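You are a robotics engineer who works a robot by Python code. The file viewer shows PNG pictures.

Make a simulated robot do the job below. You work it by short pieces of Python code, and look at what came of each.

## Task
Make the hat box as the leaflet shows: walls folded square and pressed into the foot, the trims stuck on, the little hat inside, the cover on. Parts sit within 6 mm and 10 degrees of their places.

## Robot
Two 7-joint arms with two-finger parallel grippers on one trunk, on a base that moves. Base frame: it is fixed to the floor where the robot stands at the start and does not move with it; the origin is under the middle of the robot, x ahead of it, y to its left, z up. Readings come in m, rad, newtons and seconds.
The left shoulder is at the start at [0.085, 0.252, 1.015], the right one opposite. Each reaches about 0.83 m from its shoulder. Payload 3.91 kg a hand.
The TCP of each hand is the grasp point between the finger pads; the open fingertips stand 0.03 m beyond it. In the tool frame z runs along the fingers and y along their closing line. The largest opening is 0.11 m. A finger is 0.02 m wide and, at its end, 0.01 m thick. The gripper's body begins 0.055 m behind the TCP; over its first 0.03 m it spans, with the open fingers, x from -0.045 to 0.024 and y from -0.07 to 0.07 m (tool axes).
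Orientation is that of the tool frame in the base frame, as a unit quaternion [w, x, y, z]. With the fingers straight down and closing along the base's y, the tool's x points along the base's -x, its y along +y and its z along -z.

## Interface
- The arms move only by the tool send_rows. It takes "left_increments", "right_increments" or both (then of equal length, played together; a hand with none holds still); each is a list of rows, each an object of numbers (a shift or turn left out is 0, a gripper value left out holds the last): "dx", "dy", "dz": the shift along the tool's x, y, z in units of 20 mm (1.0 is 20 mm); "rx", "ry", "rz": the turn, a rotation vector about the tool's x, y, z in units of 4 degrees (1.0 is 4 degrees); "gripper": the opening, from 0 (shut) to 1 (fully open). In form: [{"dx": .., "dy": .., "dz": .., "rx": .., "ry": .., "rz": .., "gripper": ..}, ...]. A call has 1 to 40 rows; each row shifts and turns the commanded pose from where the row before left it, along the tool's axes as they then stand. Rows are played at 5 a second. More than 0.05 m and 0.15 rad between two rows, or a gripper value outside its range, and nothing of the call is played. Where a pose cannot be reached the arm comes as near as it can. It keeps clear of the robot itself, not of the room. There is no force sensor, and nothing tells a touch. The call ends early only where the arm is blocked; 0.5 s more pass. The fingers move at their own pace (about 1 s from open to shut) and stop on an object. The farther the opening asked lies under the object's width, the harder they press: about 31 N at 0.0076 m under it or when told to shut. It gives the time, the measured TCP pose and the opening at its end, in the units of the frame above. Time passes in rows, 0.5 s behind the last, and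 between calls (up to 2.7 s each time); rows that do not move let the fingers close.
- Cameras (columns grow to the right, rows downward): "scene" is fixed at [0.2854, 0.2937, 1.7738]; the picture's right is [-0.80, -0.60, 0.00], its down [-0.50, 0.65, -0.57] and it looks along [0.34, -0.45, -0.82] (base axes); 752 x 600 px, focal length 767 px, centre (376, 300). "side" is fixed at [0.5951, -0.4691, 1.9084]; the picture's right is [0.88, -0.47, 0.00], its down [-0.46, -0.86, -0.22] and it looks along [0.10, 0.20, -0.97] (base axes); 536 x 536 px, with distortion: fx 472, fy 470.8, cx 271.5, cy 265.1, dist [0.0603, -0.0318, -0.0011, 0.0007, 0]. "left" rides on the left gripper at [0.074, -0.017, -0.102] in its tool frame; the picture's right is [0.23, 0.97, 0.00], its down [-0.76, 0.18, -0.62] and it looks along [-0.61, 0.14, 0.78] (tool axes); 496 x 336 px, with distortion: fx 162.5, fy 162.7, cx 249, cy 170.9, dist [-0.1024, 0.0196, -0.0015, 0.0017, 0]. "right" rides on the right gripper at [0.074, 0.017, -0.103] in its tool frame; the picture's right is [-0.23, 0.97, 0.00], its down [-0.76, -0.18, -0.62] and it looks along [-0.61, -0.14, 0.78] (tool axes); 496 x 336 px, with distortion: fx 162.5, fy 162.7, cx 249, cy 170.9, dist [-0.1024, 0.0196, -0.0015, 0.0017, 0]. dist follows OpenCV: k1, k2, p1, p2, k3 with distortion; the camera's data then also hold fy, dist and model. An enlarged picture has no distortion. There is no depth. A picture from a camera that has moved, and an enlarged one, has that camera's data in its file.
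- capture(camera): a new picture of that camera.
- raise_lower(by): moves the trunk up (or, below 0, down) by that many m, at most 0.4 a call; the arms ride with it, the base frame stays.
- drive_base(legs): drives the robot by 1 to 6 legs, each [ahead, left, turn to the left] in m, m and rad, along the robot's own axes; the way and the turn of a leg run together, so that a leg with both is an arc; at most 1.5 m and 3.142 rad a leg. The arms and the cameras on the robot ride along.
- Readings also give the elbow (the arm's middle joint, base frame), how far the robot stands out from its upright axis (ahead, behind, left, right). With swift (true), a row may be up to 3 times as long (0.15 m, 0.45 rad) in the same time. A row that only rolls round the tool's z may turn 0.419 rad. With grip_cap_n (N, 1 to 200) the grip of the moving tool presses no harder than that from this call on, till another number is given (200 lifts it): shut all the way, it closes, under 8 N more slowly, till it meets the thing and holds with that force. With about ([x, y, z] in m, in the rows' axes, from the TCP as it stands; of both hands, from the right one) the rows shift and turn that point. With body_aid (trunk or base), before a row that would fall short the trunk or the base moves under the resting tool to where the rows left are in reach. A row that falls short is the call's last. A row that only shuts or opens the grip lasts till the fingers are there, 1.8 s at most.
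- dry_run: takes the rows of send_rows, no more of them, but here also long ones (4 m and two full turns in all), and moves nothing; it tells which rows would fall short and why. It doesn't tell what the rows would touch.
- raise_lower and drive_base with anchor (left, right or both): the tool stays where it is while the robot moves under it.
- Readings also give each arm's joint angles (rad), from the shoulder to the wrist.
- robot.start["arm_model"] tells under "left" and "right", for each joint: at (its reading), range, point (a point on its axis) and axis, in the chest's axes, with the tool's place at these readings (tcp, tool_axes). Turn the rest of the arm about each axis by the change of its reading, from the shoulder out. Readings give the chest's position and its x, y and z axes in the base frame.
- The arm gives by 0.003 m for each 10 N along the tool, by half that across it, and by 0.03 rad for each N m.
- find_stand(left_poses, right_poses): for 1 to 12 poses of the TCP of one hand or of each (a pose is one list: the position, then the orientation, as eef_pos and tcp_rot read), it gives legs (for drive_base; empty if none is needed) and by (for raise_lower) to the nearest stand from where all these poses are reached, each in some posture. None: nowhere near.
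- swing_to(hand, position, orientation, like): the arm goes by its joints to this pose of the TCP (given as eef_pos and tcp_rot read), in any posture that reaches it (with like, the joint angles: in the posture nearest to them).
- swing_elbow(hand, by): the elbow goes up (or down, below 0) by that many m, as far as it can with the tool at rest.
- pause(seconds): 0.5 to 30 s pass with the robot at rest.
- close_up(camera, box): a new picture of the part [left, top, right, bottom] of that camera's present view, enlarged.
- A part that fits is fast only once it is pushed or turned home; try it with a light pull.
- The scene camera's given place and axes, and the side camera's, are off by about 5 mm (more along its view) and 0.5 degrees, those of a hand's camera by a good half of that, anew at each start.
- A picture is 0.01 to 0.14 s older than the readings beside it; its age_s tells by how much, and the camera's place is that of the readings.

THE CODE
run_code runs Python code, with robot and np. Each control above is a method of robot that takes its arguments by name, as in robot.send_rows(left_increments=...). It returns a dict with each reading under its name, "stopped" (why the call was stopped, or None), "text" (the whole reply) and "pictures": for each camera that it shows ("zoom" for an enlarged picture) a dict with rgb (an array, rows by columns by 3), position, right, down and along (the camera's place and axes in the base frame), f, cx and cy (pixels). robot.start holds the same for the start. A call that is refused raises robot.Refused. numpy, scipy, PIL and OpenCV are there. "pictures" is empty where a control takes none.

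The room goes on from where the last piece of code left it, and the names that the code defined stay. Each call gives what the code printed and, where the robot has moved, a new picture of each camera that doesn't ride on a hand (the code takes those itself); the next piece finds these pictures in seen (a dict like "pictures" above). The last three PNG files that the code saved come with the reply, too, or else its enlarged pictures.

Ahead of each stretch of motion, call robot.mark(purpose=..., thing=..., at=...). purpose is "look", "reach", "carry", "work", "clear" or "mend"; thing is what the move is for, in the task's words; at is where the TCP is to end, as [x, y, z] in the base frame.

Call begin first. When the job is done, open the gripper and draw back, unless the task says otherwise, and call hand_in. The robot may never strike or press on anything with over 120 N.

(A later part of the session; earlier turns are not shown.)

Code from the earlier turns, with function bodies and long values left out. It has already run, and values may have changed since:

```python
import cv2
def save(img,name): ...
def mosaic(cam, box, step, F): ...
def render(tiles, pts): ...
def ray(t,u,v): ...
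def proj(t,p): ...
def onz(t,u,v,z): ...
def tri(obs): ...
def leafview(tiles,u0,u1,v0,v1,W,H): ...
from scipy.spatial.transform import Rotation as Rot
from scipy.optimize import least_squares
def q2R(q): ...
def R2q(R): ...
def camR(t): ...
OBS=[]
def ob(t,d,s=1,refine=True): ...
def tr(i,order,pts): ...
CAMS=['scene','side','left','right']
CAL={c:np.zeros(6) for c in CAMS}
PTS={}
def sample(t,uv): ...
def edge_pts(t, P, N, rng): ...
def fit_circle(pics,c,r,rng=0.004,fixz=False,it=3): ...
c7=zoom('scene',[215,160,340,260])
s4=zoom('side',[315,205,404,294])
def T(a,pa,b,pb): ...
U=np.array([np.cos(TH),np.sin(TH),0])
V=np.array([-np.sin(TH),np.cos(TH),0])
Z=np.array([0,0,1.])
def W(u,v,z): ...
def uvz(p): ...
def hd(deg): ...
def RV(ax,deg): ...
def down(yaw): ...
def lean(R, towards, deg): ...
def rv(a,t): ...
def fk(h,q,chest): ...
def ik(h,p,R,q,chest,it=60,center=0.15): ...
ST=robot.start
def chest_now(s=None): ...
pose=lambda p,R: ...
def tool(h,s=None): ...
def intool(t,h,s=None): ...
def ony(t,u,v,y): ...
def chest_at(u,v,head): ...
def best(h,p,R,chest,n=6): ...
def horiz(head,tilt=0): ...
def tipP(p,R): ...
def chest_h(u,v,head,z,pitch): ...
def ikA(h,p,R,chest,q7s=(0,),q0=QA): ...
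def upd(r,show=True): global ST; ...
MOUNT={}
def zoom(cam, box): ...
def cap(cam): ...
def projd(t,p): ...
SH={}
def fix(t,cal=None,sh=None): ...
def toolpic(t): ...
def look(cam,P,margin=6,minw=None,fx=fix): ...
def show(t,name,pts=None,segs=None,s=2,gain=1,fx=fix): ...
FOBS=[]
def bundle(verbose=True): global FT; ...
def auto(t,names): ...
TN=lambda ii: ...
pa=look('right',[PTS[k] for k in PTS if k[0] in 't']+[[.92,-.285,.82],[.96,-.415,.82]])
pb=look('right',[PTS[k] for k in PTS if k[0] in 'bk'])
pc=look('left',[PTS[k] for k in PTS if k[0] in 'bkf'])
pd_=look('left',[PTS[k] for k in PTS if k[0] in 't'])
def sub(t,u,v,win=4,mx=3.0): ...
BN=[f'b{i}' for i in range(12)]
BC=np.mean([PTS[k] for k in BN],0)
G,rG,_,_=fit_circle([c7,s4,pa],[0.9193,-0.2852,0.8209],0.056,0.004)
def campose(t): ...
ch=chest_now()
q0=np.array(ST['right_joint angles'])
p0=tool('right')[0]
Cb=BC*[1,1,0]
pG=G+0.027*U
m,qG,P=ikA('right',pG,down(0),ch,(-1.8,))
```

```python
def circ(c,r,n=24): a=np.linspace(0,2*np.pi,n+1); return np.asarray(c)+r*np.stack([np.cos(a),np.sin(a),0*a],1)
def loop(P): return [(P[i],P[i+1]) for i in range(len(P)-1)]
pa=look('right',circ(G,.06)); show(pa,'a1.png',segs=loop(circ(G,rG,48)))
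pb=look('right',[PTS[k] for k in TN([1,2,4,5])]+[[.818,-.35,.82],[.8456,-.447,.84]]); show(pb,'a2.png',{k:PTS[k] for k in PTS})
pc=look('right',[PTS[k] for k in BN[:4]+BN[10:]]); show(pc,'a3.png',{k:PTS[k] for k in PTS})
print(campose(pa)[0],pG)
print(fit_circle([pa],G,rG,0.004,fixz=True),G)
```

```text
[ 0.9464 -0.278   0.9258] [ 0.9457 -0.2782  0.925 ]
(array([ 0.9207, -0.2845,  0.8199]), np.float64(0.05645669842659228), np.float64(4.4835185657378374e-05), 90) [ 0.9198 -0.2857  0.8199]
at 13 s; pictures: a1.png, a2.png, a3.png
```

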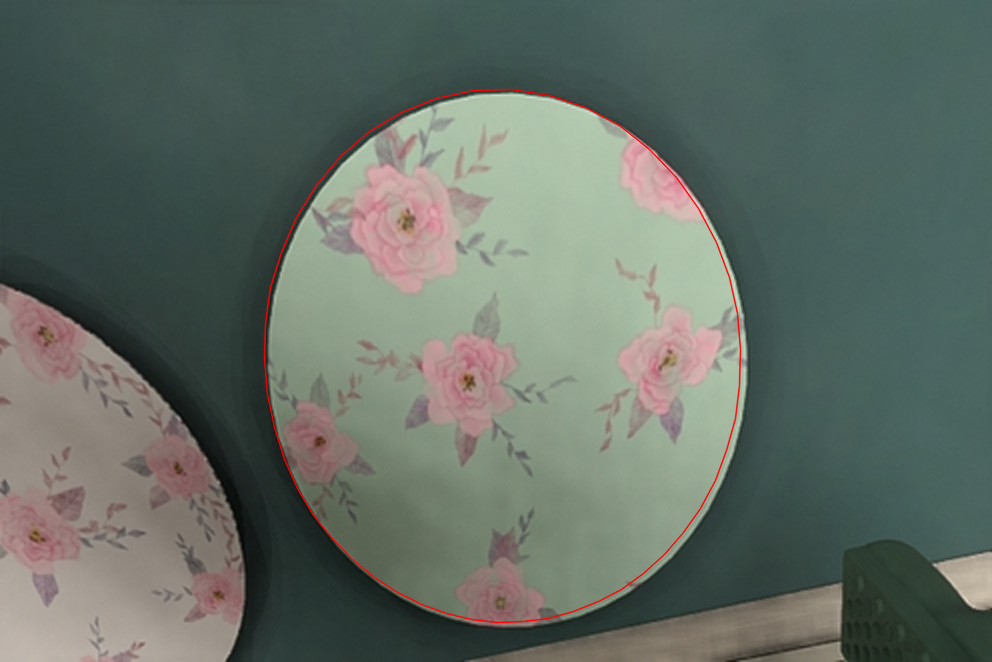

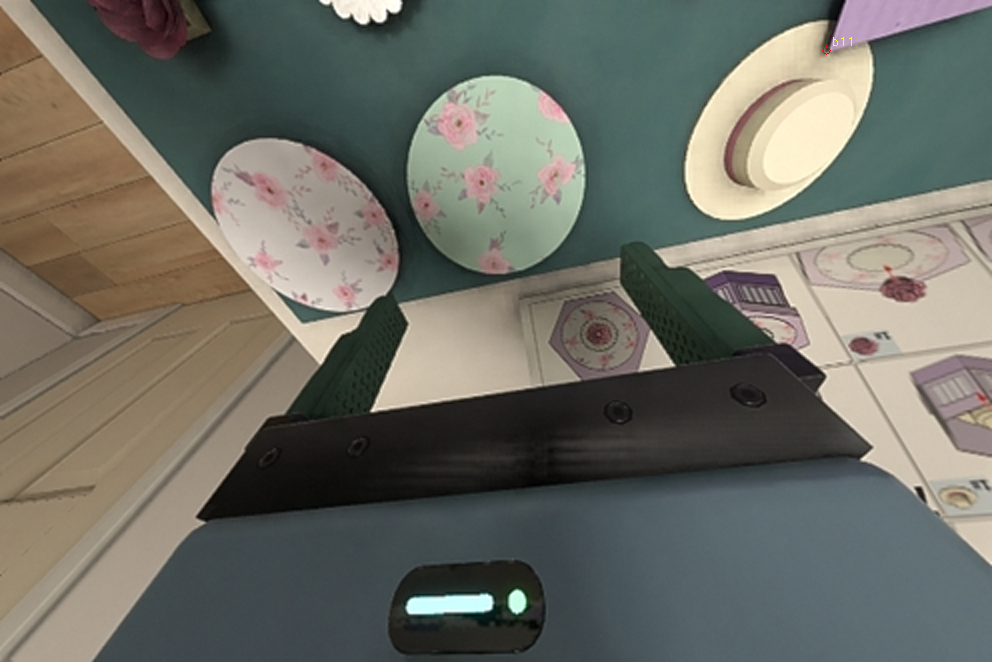

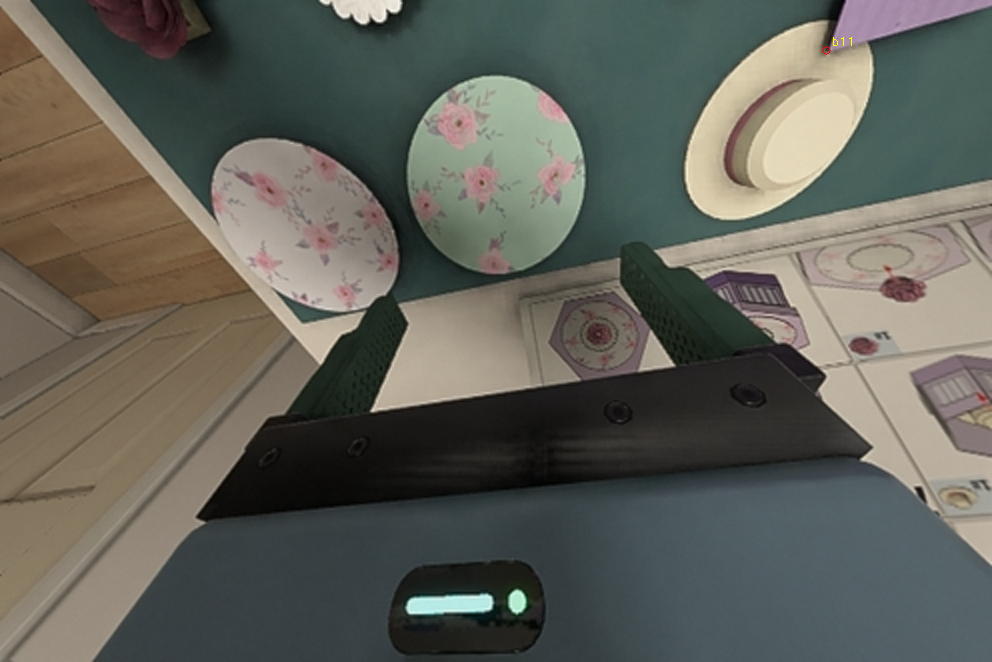

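```python
from scipy.spatial.transform import Slerp
CMD={'right':(pG.copy(),down(0)),'left':(np.array([0.6765,-0.1459,1.2484]),q2R([0,-0.138,0.990,0]))}
GR={'left':0.11,'right':0.11}
def ang(R): return np.linalg.norm(Rot.from_matrix(R).as_rotvec())
def path(h,wps,v=0.035,w=0.12,acc=0.012,vend=0.004,blend=0.03,start=None):
    """wps: (p,R,grip) each may be None; a rounded polyline, eased at both ends -> list of (p,R,grip)"""
    p,R,g=start or (*CMD[h],GR[h]); K=[(p,R,g)]
    for wp in wps:
        wp=tuple(wp)+(None,)*(3-len(wp)); K.append(tuple(K[-1][i] if wp[i] is None else wp[i] for i in range(3)))
    L=[max(np.linalg.norm(b[0]-a[0]),ang(b[1]@a[1].T)*v/w,1e-5) for a,b in zip(K,K[1:])]; S=np.r_[0,np.cumsum(L)]
    ss=[0]; 
    while ss[-1]<S[-1]:
        s=ss[-1]; ss.append(s+min(v,np.sqrt((acc*.6)**2+2*acc*s),np.sqrt(vend**2+1.0*acc*(S[-1]-s))))
    ss=np.array(ss[1:])*S[-1]/ss[-1]
    sl=Slerp(S,Rot.from_matrix(np.array([k[1] for k in K]))); P=np.array([k[0] for k in K]); out=[]
    for s in ss:
        s=min(s,S[-1]); b=min(blend,s,S[-1]-s); t=np.clip(s+np.linspace(-b,b,11)*.8,0,S[-1])
        out.append((np.array([np.interp(t,S,P[:,i]).mean() for i in range(3)]),sl(t).mean().as_matrix(),float(np.interp(s,S,[k[2] for k in K]))))
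    return out
def last(seq): return seq[-1]
def hold(k,n,g=None): return [(k[0],k[1],k[2] if g is None else g)]*n
def now(h): return (*CMD[h],GR[h])
def rows_of(h,seq,cur=None):
    p,R=cur or CMD[h]; rows=[]
    for p2,R2,g in seq:
        d=R.T@(p2-p)/0.02; r=np.degrees(Rot.from_matrix(R.T@R2).as_rotvec())/4
        rows.append(dict(dx=float(d[0]),dy=float(d[1]),dz=float(d[2]),rx=float(r[0]),ry=float(r[1]),rz=float(r[2]),gripper=float(np.clip(g/0.11,0,1)))); p,R=p2,R2
    return rows
LOG=[]
def report():
    ch=chest_now()
    for h in ('left','right'):
        p,R=tool(h); p2=fk(h,ST[h+'_joint angles'],ch)[0]
        print(h,'uvz',uvz(CMD[h][0]),'err mm',(uvz(p-CMD[h][0])*1000).round(1),'fk',(uvz(p2-CMD[h][0])*1000).round(1),'rot',(uvz(Rot.from_matrix(R@CMD[h][1].T).as_rotvec())*57.3).round(1),'grip',ST[h+'_grip_width'],'q',np.round(ST[h+'_joint angles'],2))
def pad(left,right):
    S={h:list(s) for h,s in (('left',left),('right',right)) if s}
    n=max(len(s) for s in S.values())
    for h in S: S[h]+= [S[h][-1]]*(n-len(S[h]))
    return S,n
def dry(left=None,right=None):
    S,n=pad(left,right)
    if n>40: S={h:s[(n-1)%2::2] for h,s in S.items()}
    r=robot.dry_run(**{h+'_increments':rows_of(h,s) for h,s in S.items()}); print(r['text'][:900])
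def go(left=None,right=None,cap_n=None):
    S,n=pad(left,right)
    for i in range(0,n,40):
        kw={h+'_increments':rows_of(h,s[i:i+40]) for h,s in S.items()}
        if cap_n: kw['grip_cap_n']=cap_n
        r=upd(robot.send_rows(**kw),False)
        for h,s in S.items(): k=s[i:i+40][-1]; CMD[h]=(k[0],k[1]); GR[h]=k[2]
        LOG.append((dict(CMD),dict(ST)))
        extra=[l for l in r['text'].split('\n') if not l.startswith(('t:','left_','right_','trunk','robot x','stands','chest'))]
        if extra: print(extra)
        if r['stopped']: print('STOPPED',r['stopped']); report(); raise RuntimeError('stopped')
    print('t',ST['t'],'rows',n,'chest z',ST['chest position'][2]); report()
def mark(p,thing,at): robot.mark(purpose=p,thing=thing,at=[round(float(x),4) for x in at])
G=np.array([0.9198,-0.2849,0.8205])
pk=G+0.028*U; pk[2]=0.8455
mark('reach','green liner disc',pk)
go(right=path('right',[(pk,)],v=0.02,acc=0.008,vend=0.002))
pa=look('right',circ(G,.068)); show(pa,'a1.png',gain=1.4)
def fit_tool_circle(t,c,r,zfix=None):
    tt=toolpic(t); c=np.array(c,float)
    for rng_ in (0.004,0.002):
        a=np.linspace(0,2*np.pi,120,endpoint=False); N=np.stack([np.cos(a),np.sin(a),0*a],1)
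        E=np.array([e for e in edge_pts2(t,tt,c+r*N,N,rng_) if e is not None]); D=np.array([ray(tt,*e) for e in E]); O=tt['position']
        def res(x):
            n=np.array([x[3],x[4],1.]); n/=np.linalg.norm(n); p=O+D*(((x[:3]-O)@n)/(D@n))[:,None]
            return np.r_[np.linalg.norm(p-x[:3],axis=1)-r,x[3:]*1e-3]
        s=least_squares(res,np.r_[c,0,0],loss='cauchy',f_scale=0.0002,x_scale=0.001); c=s.x[:3]
    return c,np.degrees(s.x[3:]),np.median(np.abs(s.fun))
def edge_pts2(t,tf,P,N,rng):
    s=np.linspace(-rng,rng,61); out=[]; h,w=t['rgb'].shape[:2]
    for p,n in zip(P,N):
        uv=proj(tf,p+s[:,None]*n)
        if uv.min()<1 or uv[:,0].max()>w-2 or uv[:,1].max()>h-2: out.append(None); continue
        g=np.linalg.norm(np.gradient(sample(t,uv),axis=0),axis=1); i=g.argmax()
        if i<2 or i>58: out.append(None); continue
        m=g>0.7*g[i]; m&=np.abs(np.arange(61)-i)<8
        out.append((uv[m]*g[m,None]).sum(0)/g[m].sum())
    return out
print(fit_tool_circle(pa,[0.028,0,0.025],0.056))
```

```text
["right joints allow a turn about the tool's z of: [5.585, -0.524]"]
t 15.0 rows 7 chest z 1.2141
left uvz [ 0.6105 -0.326   1.2484] err mm [-0.7  0.3  0.4] fk [-0.9 -0.7 -0.3] rot [0. 0. 0.] grip 0.11 q [ 2.13  0.17 -1.12  1.7  -1.25  2.01 -1.48]
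right uvz [ 0.8343 -0.5264  0.8455] err mm [-0.9 -0.2  0.1] fk [-0.4  0.4 -0.5] rot [ 0.1 -0.1 -0.3] grip 0.1099 q [ 1.56  0.41 -1.51  1.08 -1.81  1.36 -2.46]
(array([ 0.0277, -0.0009,  0.024 ]), array([ 0.2014, -0.2017]), np.float64(4.731456630643893e-05))
at 15 s; pictures: scene, side, a1.png
```

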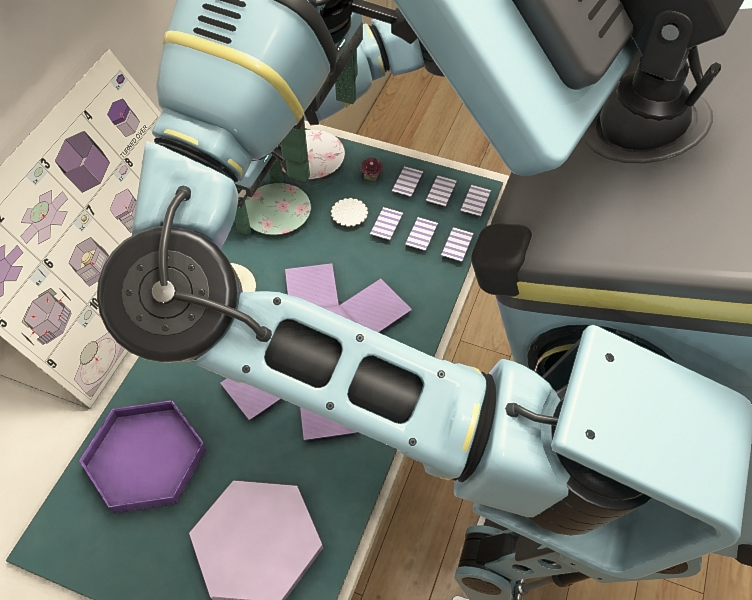

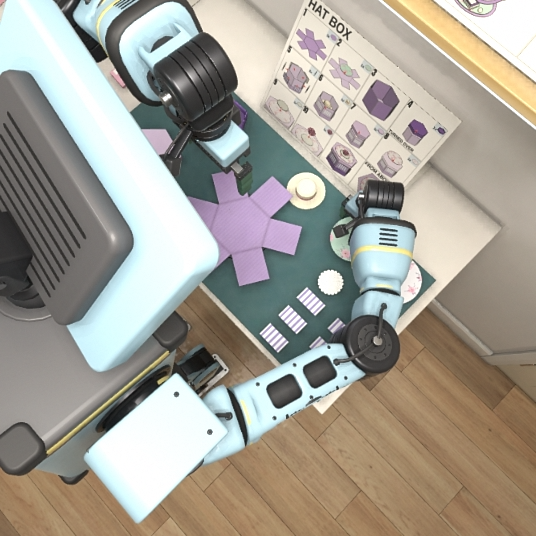

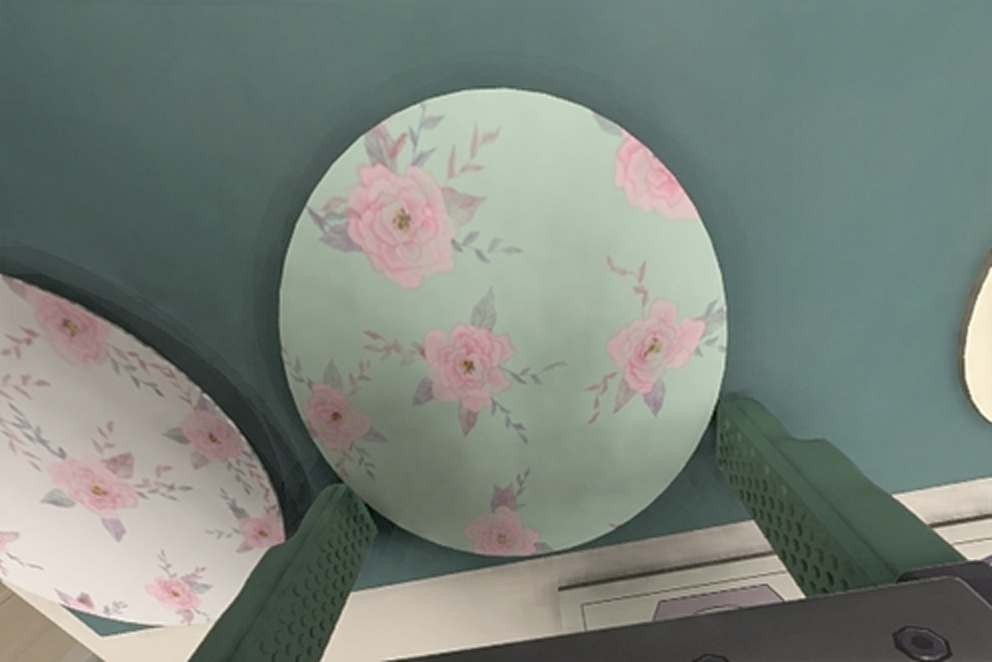

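```python
go(right=hold(now('right'),3,0.095),cap_n=6)
pa=look('right',circ(G,.068)); print(fit_tool_circle(pa,[0.028,0,0.024],0.056))
mark('carry','green liner disc',BC+0.028*U+0.031*Z)
go(right=path('right',[(CMD['right'][0]+0.03*Z-0.005*U+0.005*V,)],v=0.012,acc=0.006))
pa=look('right',circ([0.028,0,0.024],.068),fx=toolpic); show(pa,'a1.png',gain=1.4); print(fit_tool_circle(pa,[0.028,0,0.024],0.056))
```

```text
["right joints allow a turn about the tool's z of: [5.585, -0.524]"]
t 16.2 rows 3 chest z 1.2141
left uvz [ 0.6105 -0.326   1.2484] err mm [-0.6  0.4  0.3] fk [-0.8 -0.6 -0.7] rot [0. 0. 0.] grip 0.11 q [ 2.13  0.17 -1.12  1.7  -1.25  2.01 -1.48]
right uvz [ 0.8343 -0.5264  0.8455] err mm [-0.7 -0.7  0.3] fk [-0.2 -0.2 -0.6] rot [-0.  -0.2  0.2] grip 0.1043 q [ 1.56  0.42 -1.51  1.08 -1.81  1.36 -2.46]
(array([ 0.0279, -0.0003,  0.0241]), array([ 0.2477, -0.0806]), np.float64(5.3532852689944926e-05))
["right joints allow a turn about the tool's z of: [5.585, -0.524]"]
t 17.7 rows 5 chest z 1.2141
left uvz [ 0.6105 -0.326   1.2484] err mm [-0.6  0.4  0.3] fk [ 0.2  0.  -0.4] rot [0. 0. 0.] grip 0.11 q [ 2.13  0.17 -1.12  1.7  -1.25  2.01 -1.48]
right uvz [ 0.8293 -0.5214  0.8755] err mm [1.6 1.1 0.3] fk [ 0.5 -0.1  0.1] rot [-0.  -0.2  0.1] grip 0.1043 q [ 1.6   0.44 -1.5   1.17 -1.79  1.41 -2.42]
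(array([ 0.0279, -0.0003,  0.0242]), array([ 0.2502, -0.3042]), np.float64(5.2201939854966406e-05))
at 18 s; pictures: scene, side, a1.png
```

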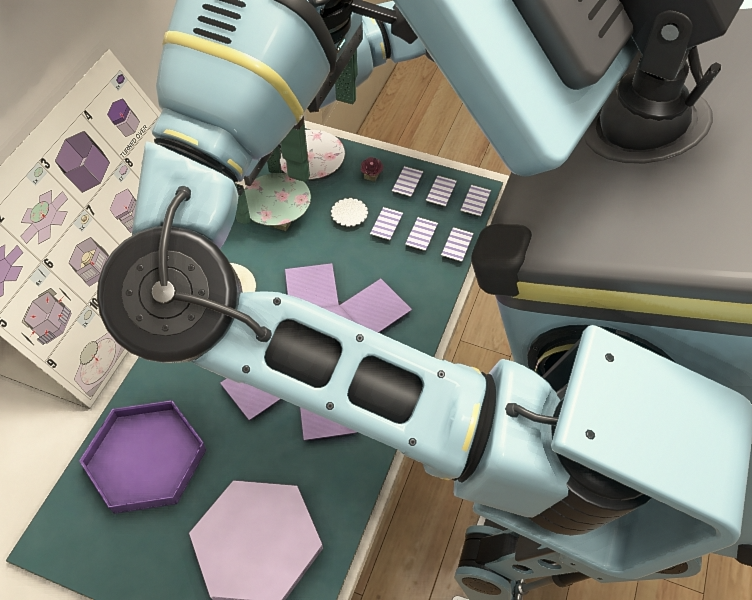

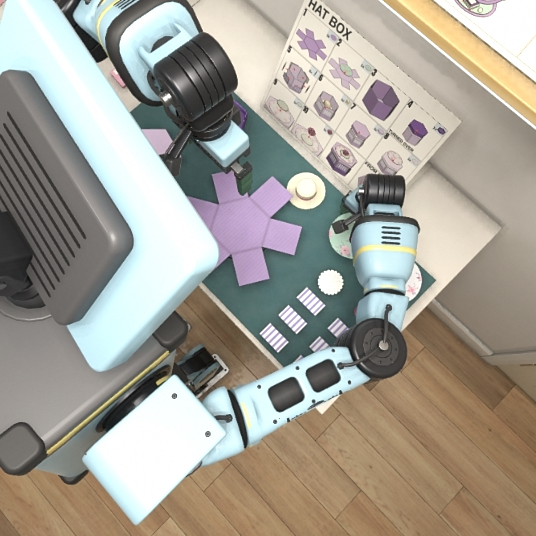

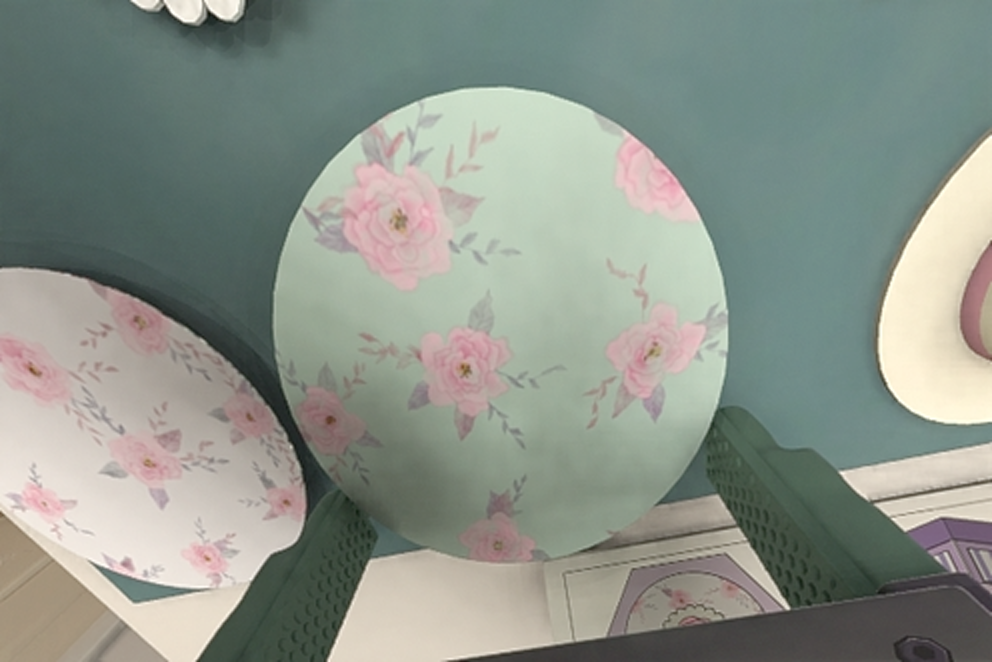

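```python
Cb=BC*[1,1,0]
hov=Cb+0.028*U+0.865*Z
pr=CMD['right'][0]
sR=path('right',[((pr+hov)/2+0.035*Z,),(hov+0.012*Z,),(hov,)],v=0.025,acc=0.008,vend=0.003)
def foldpose(a,yaw,r,z,th,off=0,c=None):
    c=Cb if c is None else c
    R=lean(down(yaw),a,th); xin=R[:,0]*np.sign(-R[:,0]@hd(a))
    return c*[1,1,0]+r*hd(a)+off*hd(a+90)+z*Z-0.03*R[:,2]-0.01*xin,R
pl,Rl=foldpose(120,-60,0.175,0.86,8)
sL=path('left',[(W(0.57,-0.17,1.15),down(-20),0.07),(pl+0.06*Z,Rl,0.02),(pl,Rl,0.02)],v=0.04,blend=0.06)
sR=hold(now('right'),3)+sR
print(len(sL),len(sR)); dry(left=sL,right=sR)
```

```text
16 18
every row is in reach
at 18 s; pictures: scene, side
```

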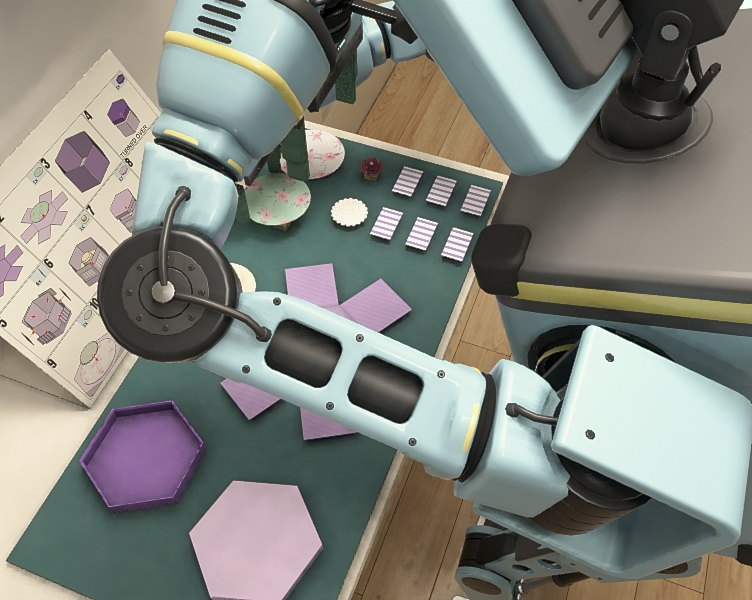

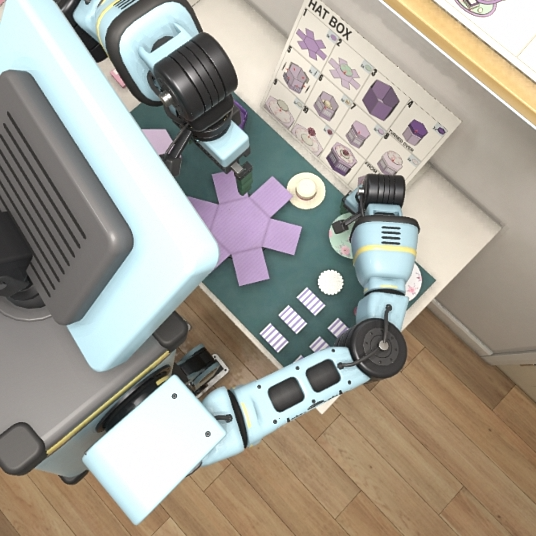

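```python
go(left=sL,right=sR)
IC=[BC+0.075*hd(30+60*i) for i in range(6)]
pa=look('right',IC,margin=20); show(pa,'a1.png',{i:p for i,p in enumerate(IC)},gain=1.2)
pb=look('left',IC+[PTS[k] for k in BN[5:9]]); show(pb,'a2.png',{k:PTS[k] for k in PTS},gain=1.3)
pc=look('left',[PTS[k] for k in BN[6:8]]+IC[1:3]); show(pc,'a3.png',{k:PTS[k] for k in PTS},gain=1.6)
```

```text
["left joints allow a turn about the tool's z of: [0.349, -6.109]", "right joints allow a turn about the tool's z of: [5.061, -1.222]"]
t 21.7 rows 18 chest z 1.2153
left uvz [ 0.5416 -0.1482  0.8883] err mm [-0.2  0.5  0.3] fk [-0.3  1.2 -0.3] rot [-0.  -0.1 -0.2] grip 0.0196 q [ 1.57  0.96 -1.77  2.43 -2.11  1.3  -2.65]
right uvz [ 0.6641 -0.3119  0.865 ] err mm [-0.1  0.4  0.2] fk [-0.2 -0.8  0.4] rot [-0.  -0.2  0.2] grip 0.1043 q [ 1.5   0.17 -1.57  1.59 -1.95  1.52 -1.72]
at 22 s; pictures: scene, side, a1.png, a2.png, a3.png
```

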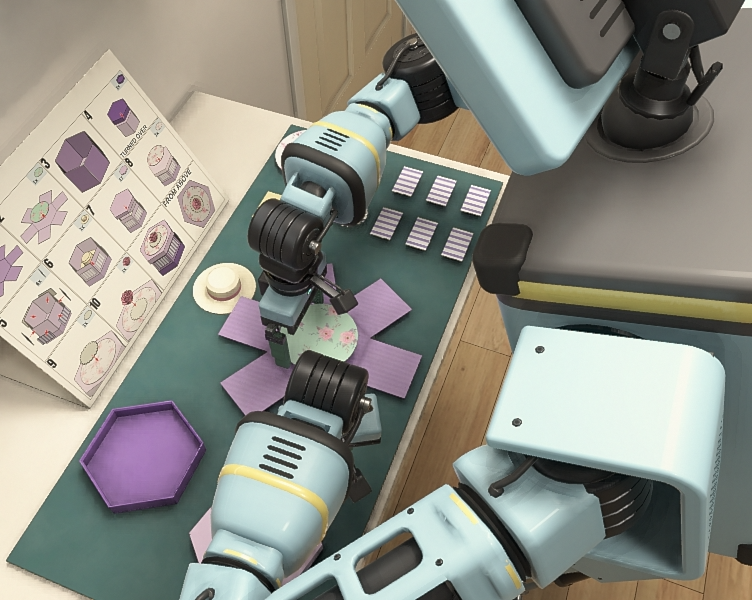

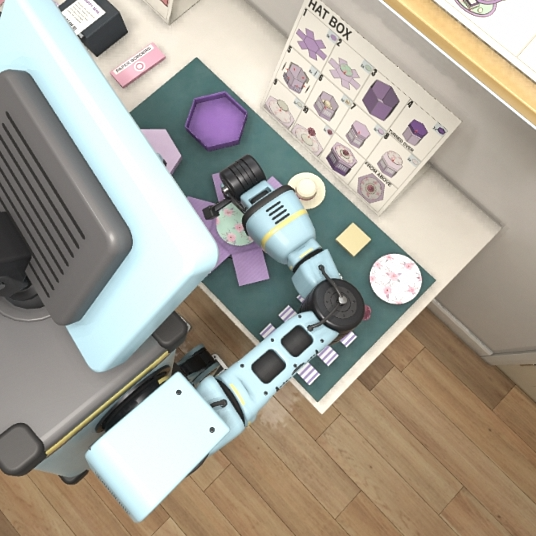

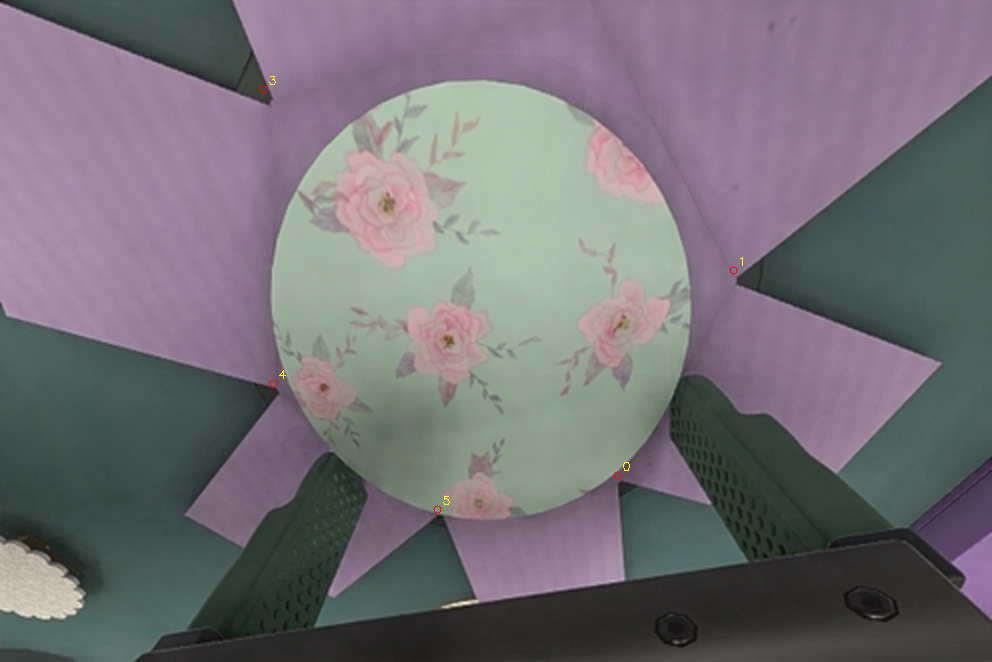

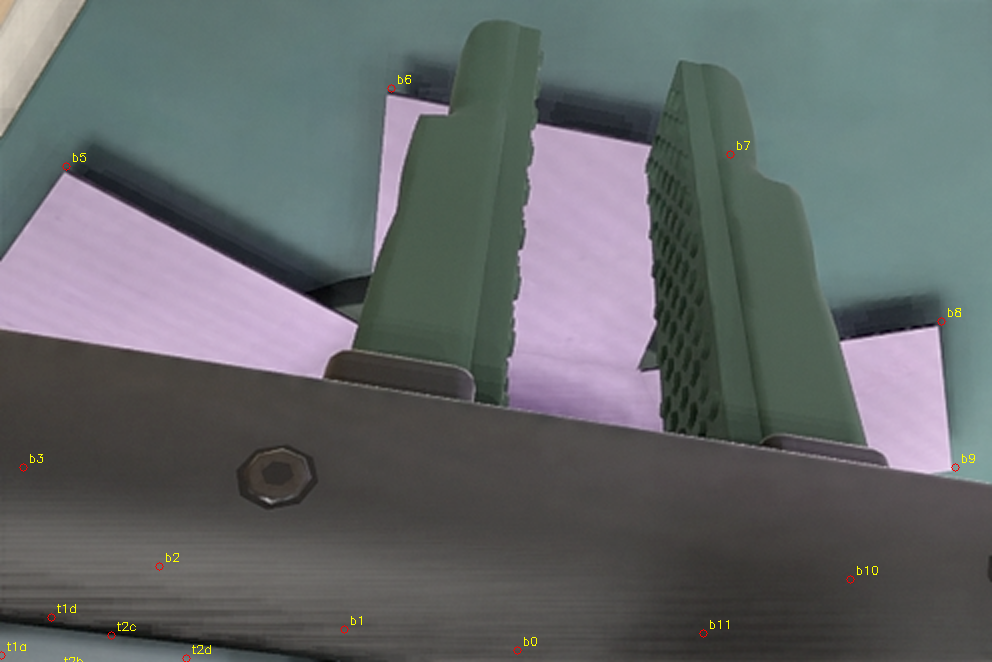

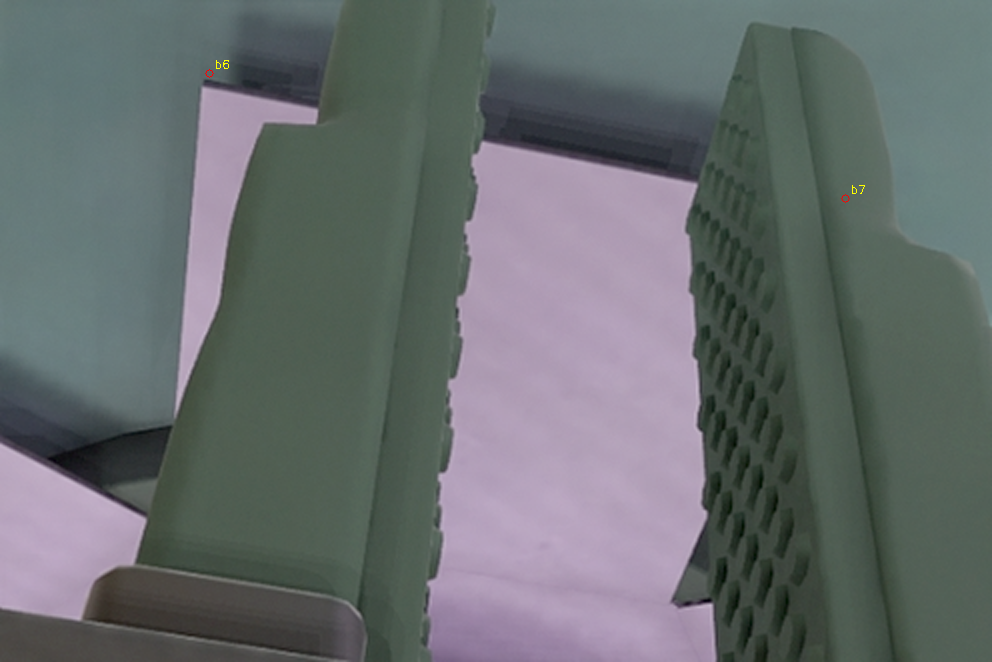

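```python
ob(pb,dict(b5=(65,172),b6=(387,94),b8=(938,325)),2); ob(pc,dict(b6=(202,85)),2)
ob(pa,dict(b8=(941,363),b1=(186,516),b0=(331,597)),2)
for k in ('b8','b9','b1','b0'): print(k,proj(fix(pa),PTS[k])*2+.5)
FOBS+= [(pb,1,-1,541/2-.25,30/2-.25),(pc,1,1,752/2-.25,22/2-.25)]
FT=np.array([0.0096,0.030,0.0007])
def bundle(verbose=True):
    global FT
    names=sorted({o[1] for o in OBS}); idx={n:i for i,n in enumerate(names)}
    P0=np.array([PTS[n] if n in PTS else tri([(fix(t),u,v) for t,k,u,v in OBS if k==n])[0] for n in names])
    pics={}
    for t,k,u,v in OBS: pics.setdefault(id(t),(t,[],[]));pics[id(t)][1].append(idx[k]);pics[id(t)][2].append((u,v))
    shots=sorted({t['shot'] for t,_,_ in pics.values() if 'shot' in t}); ns=len(shots)
    groups=[[idx[n] for n in names if n[0]==g] for g in 'btkf']
    def res(x):
        cal={c:x[6*i:6*i+6] for i,c in enumerate(CAMS)}; sh={k:x[27+6*i:33+6*i] for i,k in enumerate(shots)}; P=x[27+6*ns:].reshape(-1,3); r=[]
        for t,ii,uv in pics.values(): r.append(((proj(fix(t,cal,sh),P[ii])-np.array(uv))/0.6).ravel())
        for t,sx,sg,u,v in FOBS:
            p,R=MOUNT[t['cam']]; o=dict(t); o['position']=p; o['right'],o['down'],o['along']=R.T; o.pop('shot')
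            r.append((proj(fix(o,cal,sh),np.array([sx*x[24],sg*(t['w']/2+x[26]),x[25]]))-[u,v])/1.2)
        for c in CAMS: r.append(cal[c]/((1 if c in('scene','side') else .6)*np.array([.004,.004,.009,.007,.007,.007])))
        for k in shots: r.append(sh[k]/np.array([.0007]*3+[.0015]*3))
        r.append([(x[25]-0.030)/0.001,(x[26]-0.0005)/0.001])
        for g in groups: r.append((P[g,2]-P[g,2].mean())/0.0003)
        return np.concatenate(r)
    x0=np.r_[np.concatenate([CAL[c] for c in CAMS]),FT,np.concatenate([SH.get(k,np.zeros(6)) for k in shots]),P0.ravel()]
    s=least_squares(res,x0,loss='soft_l1',x_scale=0.001,max_nfev=12); x=s.x
    for i,c in enumerate(CAMS): CAL[c]=x[6*i:6*i+6]
    FT=x[24:27]
    for i,k in enumerate(shots): SH[k]=x[27+6*i:33+6*i]
    for n in names: PTS[n]=x[27+6*ns:].reshape(-1,3)[idx[n]]
    sd_=np.sqrt(np.diag(np.linalg.inv(s.jac.T@s.jac)))
    if verbose:
        print('rms',np.sqrt(np.mean(s.fun**2)),'tip',FT,sd_[24:27])
        for i,c in enumerate(CAMS): print(c,CAL[c],sd_[6*i:6*i+6])
        for k in shots[-20:]: print(k,SH[k])
        print('blank',uvz(np.mean([PTS[f'b{i}'] for i in range(12)],0)),'sd',sd_[27+6*ns:30+6*ns])
bundle()
BC=np.mean([PTS[k] for k in BN],0); Cb=BC*[1,1,0]
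def pose_fit(t,tf,model,pix,x0):
    def res(x): return (proj(tf,x[:3]+model@RV(Z,x[3]).T)-pix).ravel()
    s=least_squares(res,x0,x_scale=[.001,.001,.001,.5]); return s.x,np.abs(s.fun).max()
x,e=pose_fit(pa,fix(pa),np.array([.075*hd(a) for a in(90,210,270)]+[PTS[k]-BC for k in('b8','b1','b0')]),np.array([(736,281),(272,103),(279,390),(941,363),(186,516),(331,597)])/2-.25,np.r_[BC,0]); print(uvz(x[:3]),x[3],e)
print(uvz(campose(pa)[0]-CMD['right'][0]),fit_tool_circle(pa,[0.028,0,0.024],0.056))
```

```text
b8 [940.3231 353.8917]
b9 [785.7135 519.5889]
b1 [179.7667 509.1617]
b0 [330.2383 593.4166]
rms 0.5725107167243472 tip [0.0097 0.0296 0.0009] [0.0001 0.001  0.0002]
scene [ 0.0085  0.0006  0.0034 -0.0006 -0.0007  0.0015] [0.0018 0.0017 0.0016 0.0014 0.0016 0.0013]
side [0.0012 0.0026 0.0001 0.0045 0.0023 0.0052] [0.0024 0.0026 0.0016 0.0023 0.0022 0.0015]
left [ 0.0004 -0.0009 -0.0008 -0.0011  0.001  -0.    ] [0.0003 0.0007 0.001  0.0017 0.0014 0.0013]
right [-0.0006  0.0002  0.0098 -0.0013 -0.0012 -0.0009] [0.0003 0.0007 0.001  0.0015 0.0016 0.0013]
('left', 0) [ 0.001  -0.0005 -0.0002 -0.0003 -0.0004 -0.0002]
('left', 2.9) [ 0.      0.0002  0.      0.0005 -0.     -0.0003]
('left', 6.5) [-0.0001  0.0003  0.0005  0.0002 -0.0002  0.    ]
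('left', 21.7) [-0.      0.0006 -0.0002  0.0005  0.      0.0002]
('right', 0) [ 0.0001 -0.0001  0.0007  0.0004 -0.0004 -0.0019]
('right', 2.9) [ 0.     -0.0001  0.0001 -0.0001  0.0003  0.0004]
('right', 6.5) [-0.      0.0002 -0.0001  0.0001 -0.0002  0.0006]
('right', 21.7) [-0.0009 -0.0006 -0.0006 -0.0014  0.0003  0.0004]
blank [ 0.636  -0.312   0.8192] sd [0.0009 0.0007 0.0013]
[ 0.6367 -0.3114  0.8192] -0.0557880926264771 1.116761928128824
[ 0.0023 -0.0002  0.0011] (array([ 0.029 , -0.0001,  0.0238]), array([ 0.0088, -0.2243]), np.float64(5.305267365161154e-05))
at 22 s; pictures: none, as the robot has not moved
```

```python
pk=Cb+0.0286*U+0.8487*Z
go(right=path('right',[(pk,)],v=0.008,acc=0.004,vend=0.0015))
pa=look('right',IC,margin=20); show(pa,'a1.png',{i:p for i,p in enumerate([BC+0.075*hd(30+60*i) for i in range(6)])},gain=1.2)
print(uvz(campose(pa)[0]-CMD['right'][0]),fit_tool_circle(pa,[0.028,0,0.024],0.056))
pb=look('right',[[.01,.052,.03],[-.01,.052,.03],[.01,.065,.02]],fx=toolpic); show(pb,'a2.png',gain=1.2)
```

```text
["right joints allow a turn about the tool's z of: [5.236, -1.222]"]
t 22.8 rows 4 chest z 1.2153
left uvz [ 0.5416 -0.1482  0.8883] err mm [-0.3  0.4  0.2] fk [-0.9  0.9 -0. ] rot [-0.  -0.1 -0.1] grip 0.0196 q [ 1.57  0.96 -1.77  2.43 -2.11  1.3  -2.65]
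right uvz [ 0.6646 -0.312   0.8487] err mm [ 0.9 -0.6 -0.3] fk [ 0.8 -0.9  1.1] rot [-0.  -0.2  0.2] grip 0.1043 q [ 1.48  0.16 -1.59  1.56 -1.97  1.49 -1.73]
[0.0015 0.0011 0.0021] (array([ 0.029 , -0.0001,  0.0238]), array([ 0.0458, -0.0543]), np.float64(6.48262820255735e-05))
at 23 s; pictures: scene, side, a1.png, a2.png
```

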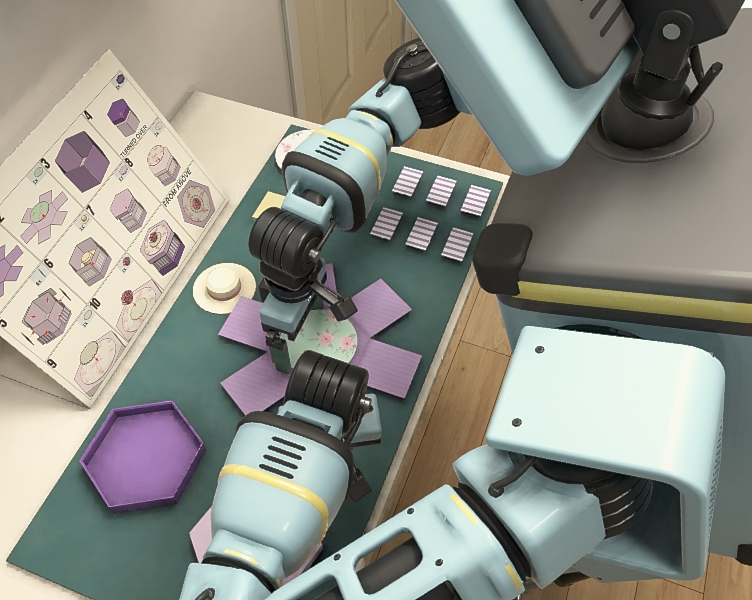

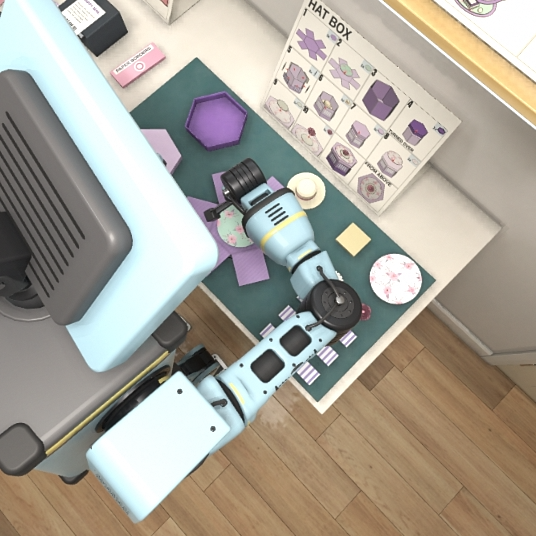

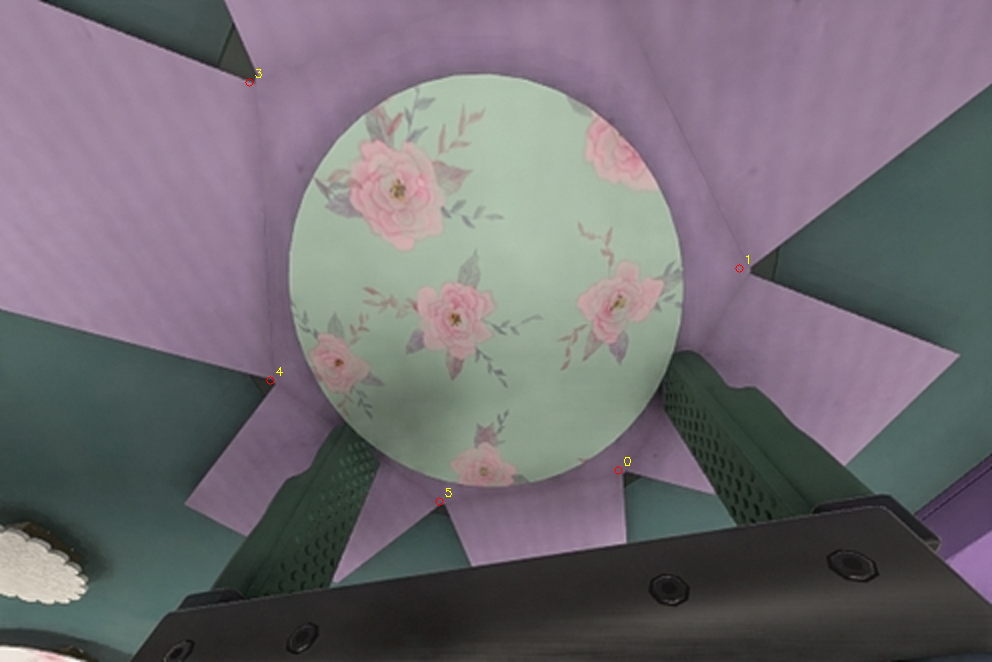

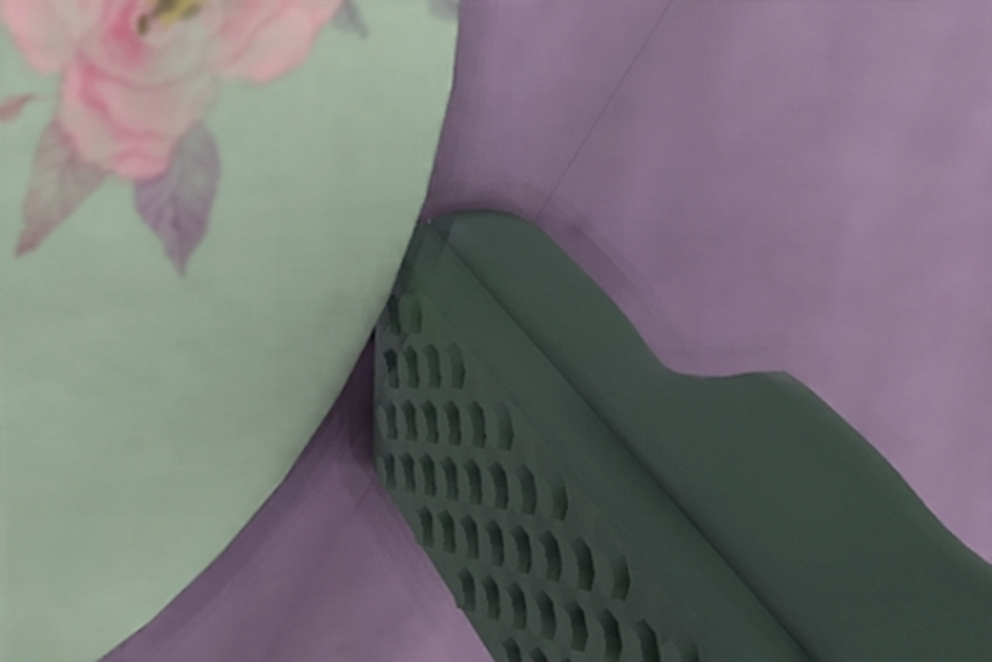

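```python
def find_edges(t,tf,segs,rng_px,step_px=6,minmag=3):
    """segs: 3D segments. returns (seg index, s, pixel) of image edges near their projections"""
    out=[]; h,w=t['rgb'].shape[:2]
    for i,(a,b) in enumerate(segs):
        if min((a-tf['position'])@tf['along'],(b-tf['position'])@tf['along'])<0.02: continue
        ua,ub=proj(tf,a),proj(tf,b); Lp=np.linalg.norm(ub-ua)
        if Lp<6: continue
        d=(ub-ua)/Lp; n=np.array([-d[1],d[0]]); s=np.arange(-rng_px,rng_px+.01,.25)
        for f in np.linspace(0.08,0.92,int(np.clip(Lp/step_px,3,40))):
            uv=ua+f*(ub-ua)+s[:,None]*n
            if uv.min()<2 or uv[:,0].max()>w-3 or uv[:,1].max()>h-3: continue
            c=(sample(t,uv)+sample(t,uv+d)+sample(t,uv-d))/3
            g=np.linalg.norm(np.gradient(c,axis=0),axis=1)*4; j=g.argmax()
            if j<2 or j>len(s)-3 or g[j]<minmag: continue
            m=(g>.7*g[j])&(np.abs(np.arange(len(s))-j)<6)
            out.append((i,(uv[m]*g[m,None]).sum(0)/g[m].sum()))
    return out
def fit_model(views,model,x0,sd,rngs=(8,4,2.5),minmag=3):
    """views: list of (pic, posed pic[, seg indices]); model(x)->Nx2x3 segments; sd: prior widths"""
    x=np.array(x0,float); x0=x.copy(); sd=np.array(sd,float)
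    for rg in rngs:
        S=model(x); E=[]
        for v in views:
            ii=np.array(v[2] if len(v)>2 else range(len(S))); e=find_edges(v[0],v[1],S[ii],rg,minmag=minmag)
            if e: E.append((v[1],ii[[k[0] for k in e]],np.array([k[1] for k in e])))
        def res(x):
            S=model(x); r=[]
            for tf,ii,uv in E:
                a=proj(tf,S[ii,0]); d=proj(tf,S[ii,1])-a; d/=np.linalg.norm(d,axis=1)[:,None]; e=uv-a
                r.append((e[:,0]*d[:,1]-e[:,1]*d[:,0])/(rg/5))
            return np.concatenate(r+[(x-x0)/sd])
        s=least_squares(res,x,loss='cauchy',x_scale=sd); x=s.x
    r=s.fun[:-len(x)]*rg/5
    return x,f'n={len(r)} inl={np.mean(np.abs(r)<.7):.2f} med={np.median(np.abs(r)):.2f}'
AP=0.065; WH=0.080; HW=0.0368
def blank_segs(phis,yaw=0):
    S=[]
    for i,ph in enumerate(phis):
        n=hd(60*i+yaw); tg=hd(60*i+90+yaw); d=np.cos(np.radians(ph))*n+np.sin(np.radians(ph))*Z
        a=AP*n-HW*tg; b=AP*n+HW*tg
        S+=[(a,a+WH*d),(a+WH*d,b+WH*d),(b+WH*d,b)]
    return np.array(S)
def cmdpic(t,cur=None):  # picture posed by the commanded tool pose
    p,R=cur or CMD[t['cam']]; o=toolpic(t); o['position']=p+R@o['position']
    for k in('right','down','along'): o[k]=R@o[k]
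    return o
flat=lambda x: x[:3]+blank_segs([0]*6,x[3])@Rot.from_rotvec([x[4],x[5],0]).as_matrix().T
x,q=fit_model([(pa,cmdpic(pa))],flat,np.r_[BC,0,0,0],[.003,.003,.003,2,.004,.004]); print(uvz(x[:3]),x[3:],q,'floor in tool',CMD['right'][1].T@(x[:3]-CMD['right'][0]))
show(pa,'a1.png',segs=list(flat(x)),fx=cmdpic)
go(right=hold(now('right'),3,0.11))
pa=look('right',IC,margin=20); show(pa,'a2.png'); print(fit_tool_circle(pa,[0.029,0,0.029],0.056))
```

```text
[ 0.6348 -0.311   0.8189] [-0.1055 -0.0001  0.0027] n=150 inl=0.97 med=0.08 floor in tool [0.0298 0.001  0.0298]
["right joints allow a turn about the tool's z of: [5.236, -1.222]"]
t 23.7 rows 3 chest z 1.2153
left uvz [ 0.5416 -0.1482  0.8883] err mm [-0.4  0.5  0.1] fk [-0.4  1.2 -0.3] rot [-0.  -0.1 -0.1] grip 0.0196 q [ 1.57  0.96 -1.77  2.43 -2.11  1.3  -2.65]
right uvz [ 0.6646 -0.312   0.8487] err mm [ 0.9 -0.3 -0.3] fk [0.5 0.4 1.3] rot [-0.  -0.2  0.2] grip 0.1097 q [ 1.48  0.16 -1.59  1.56 -1.97  1.48 -1.73]
(array([ 0.0293, -0.0004,  0.029 ]), array([ 0.2756, -0.2293]), np.float64(5.162879330569692e-05))
at 24 s; pictures: scene, side, a1.png, a2.png
```

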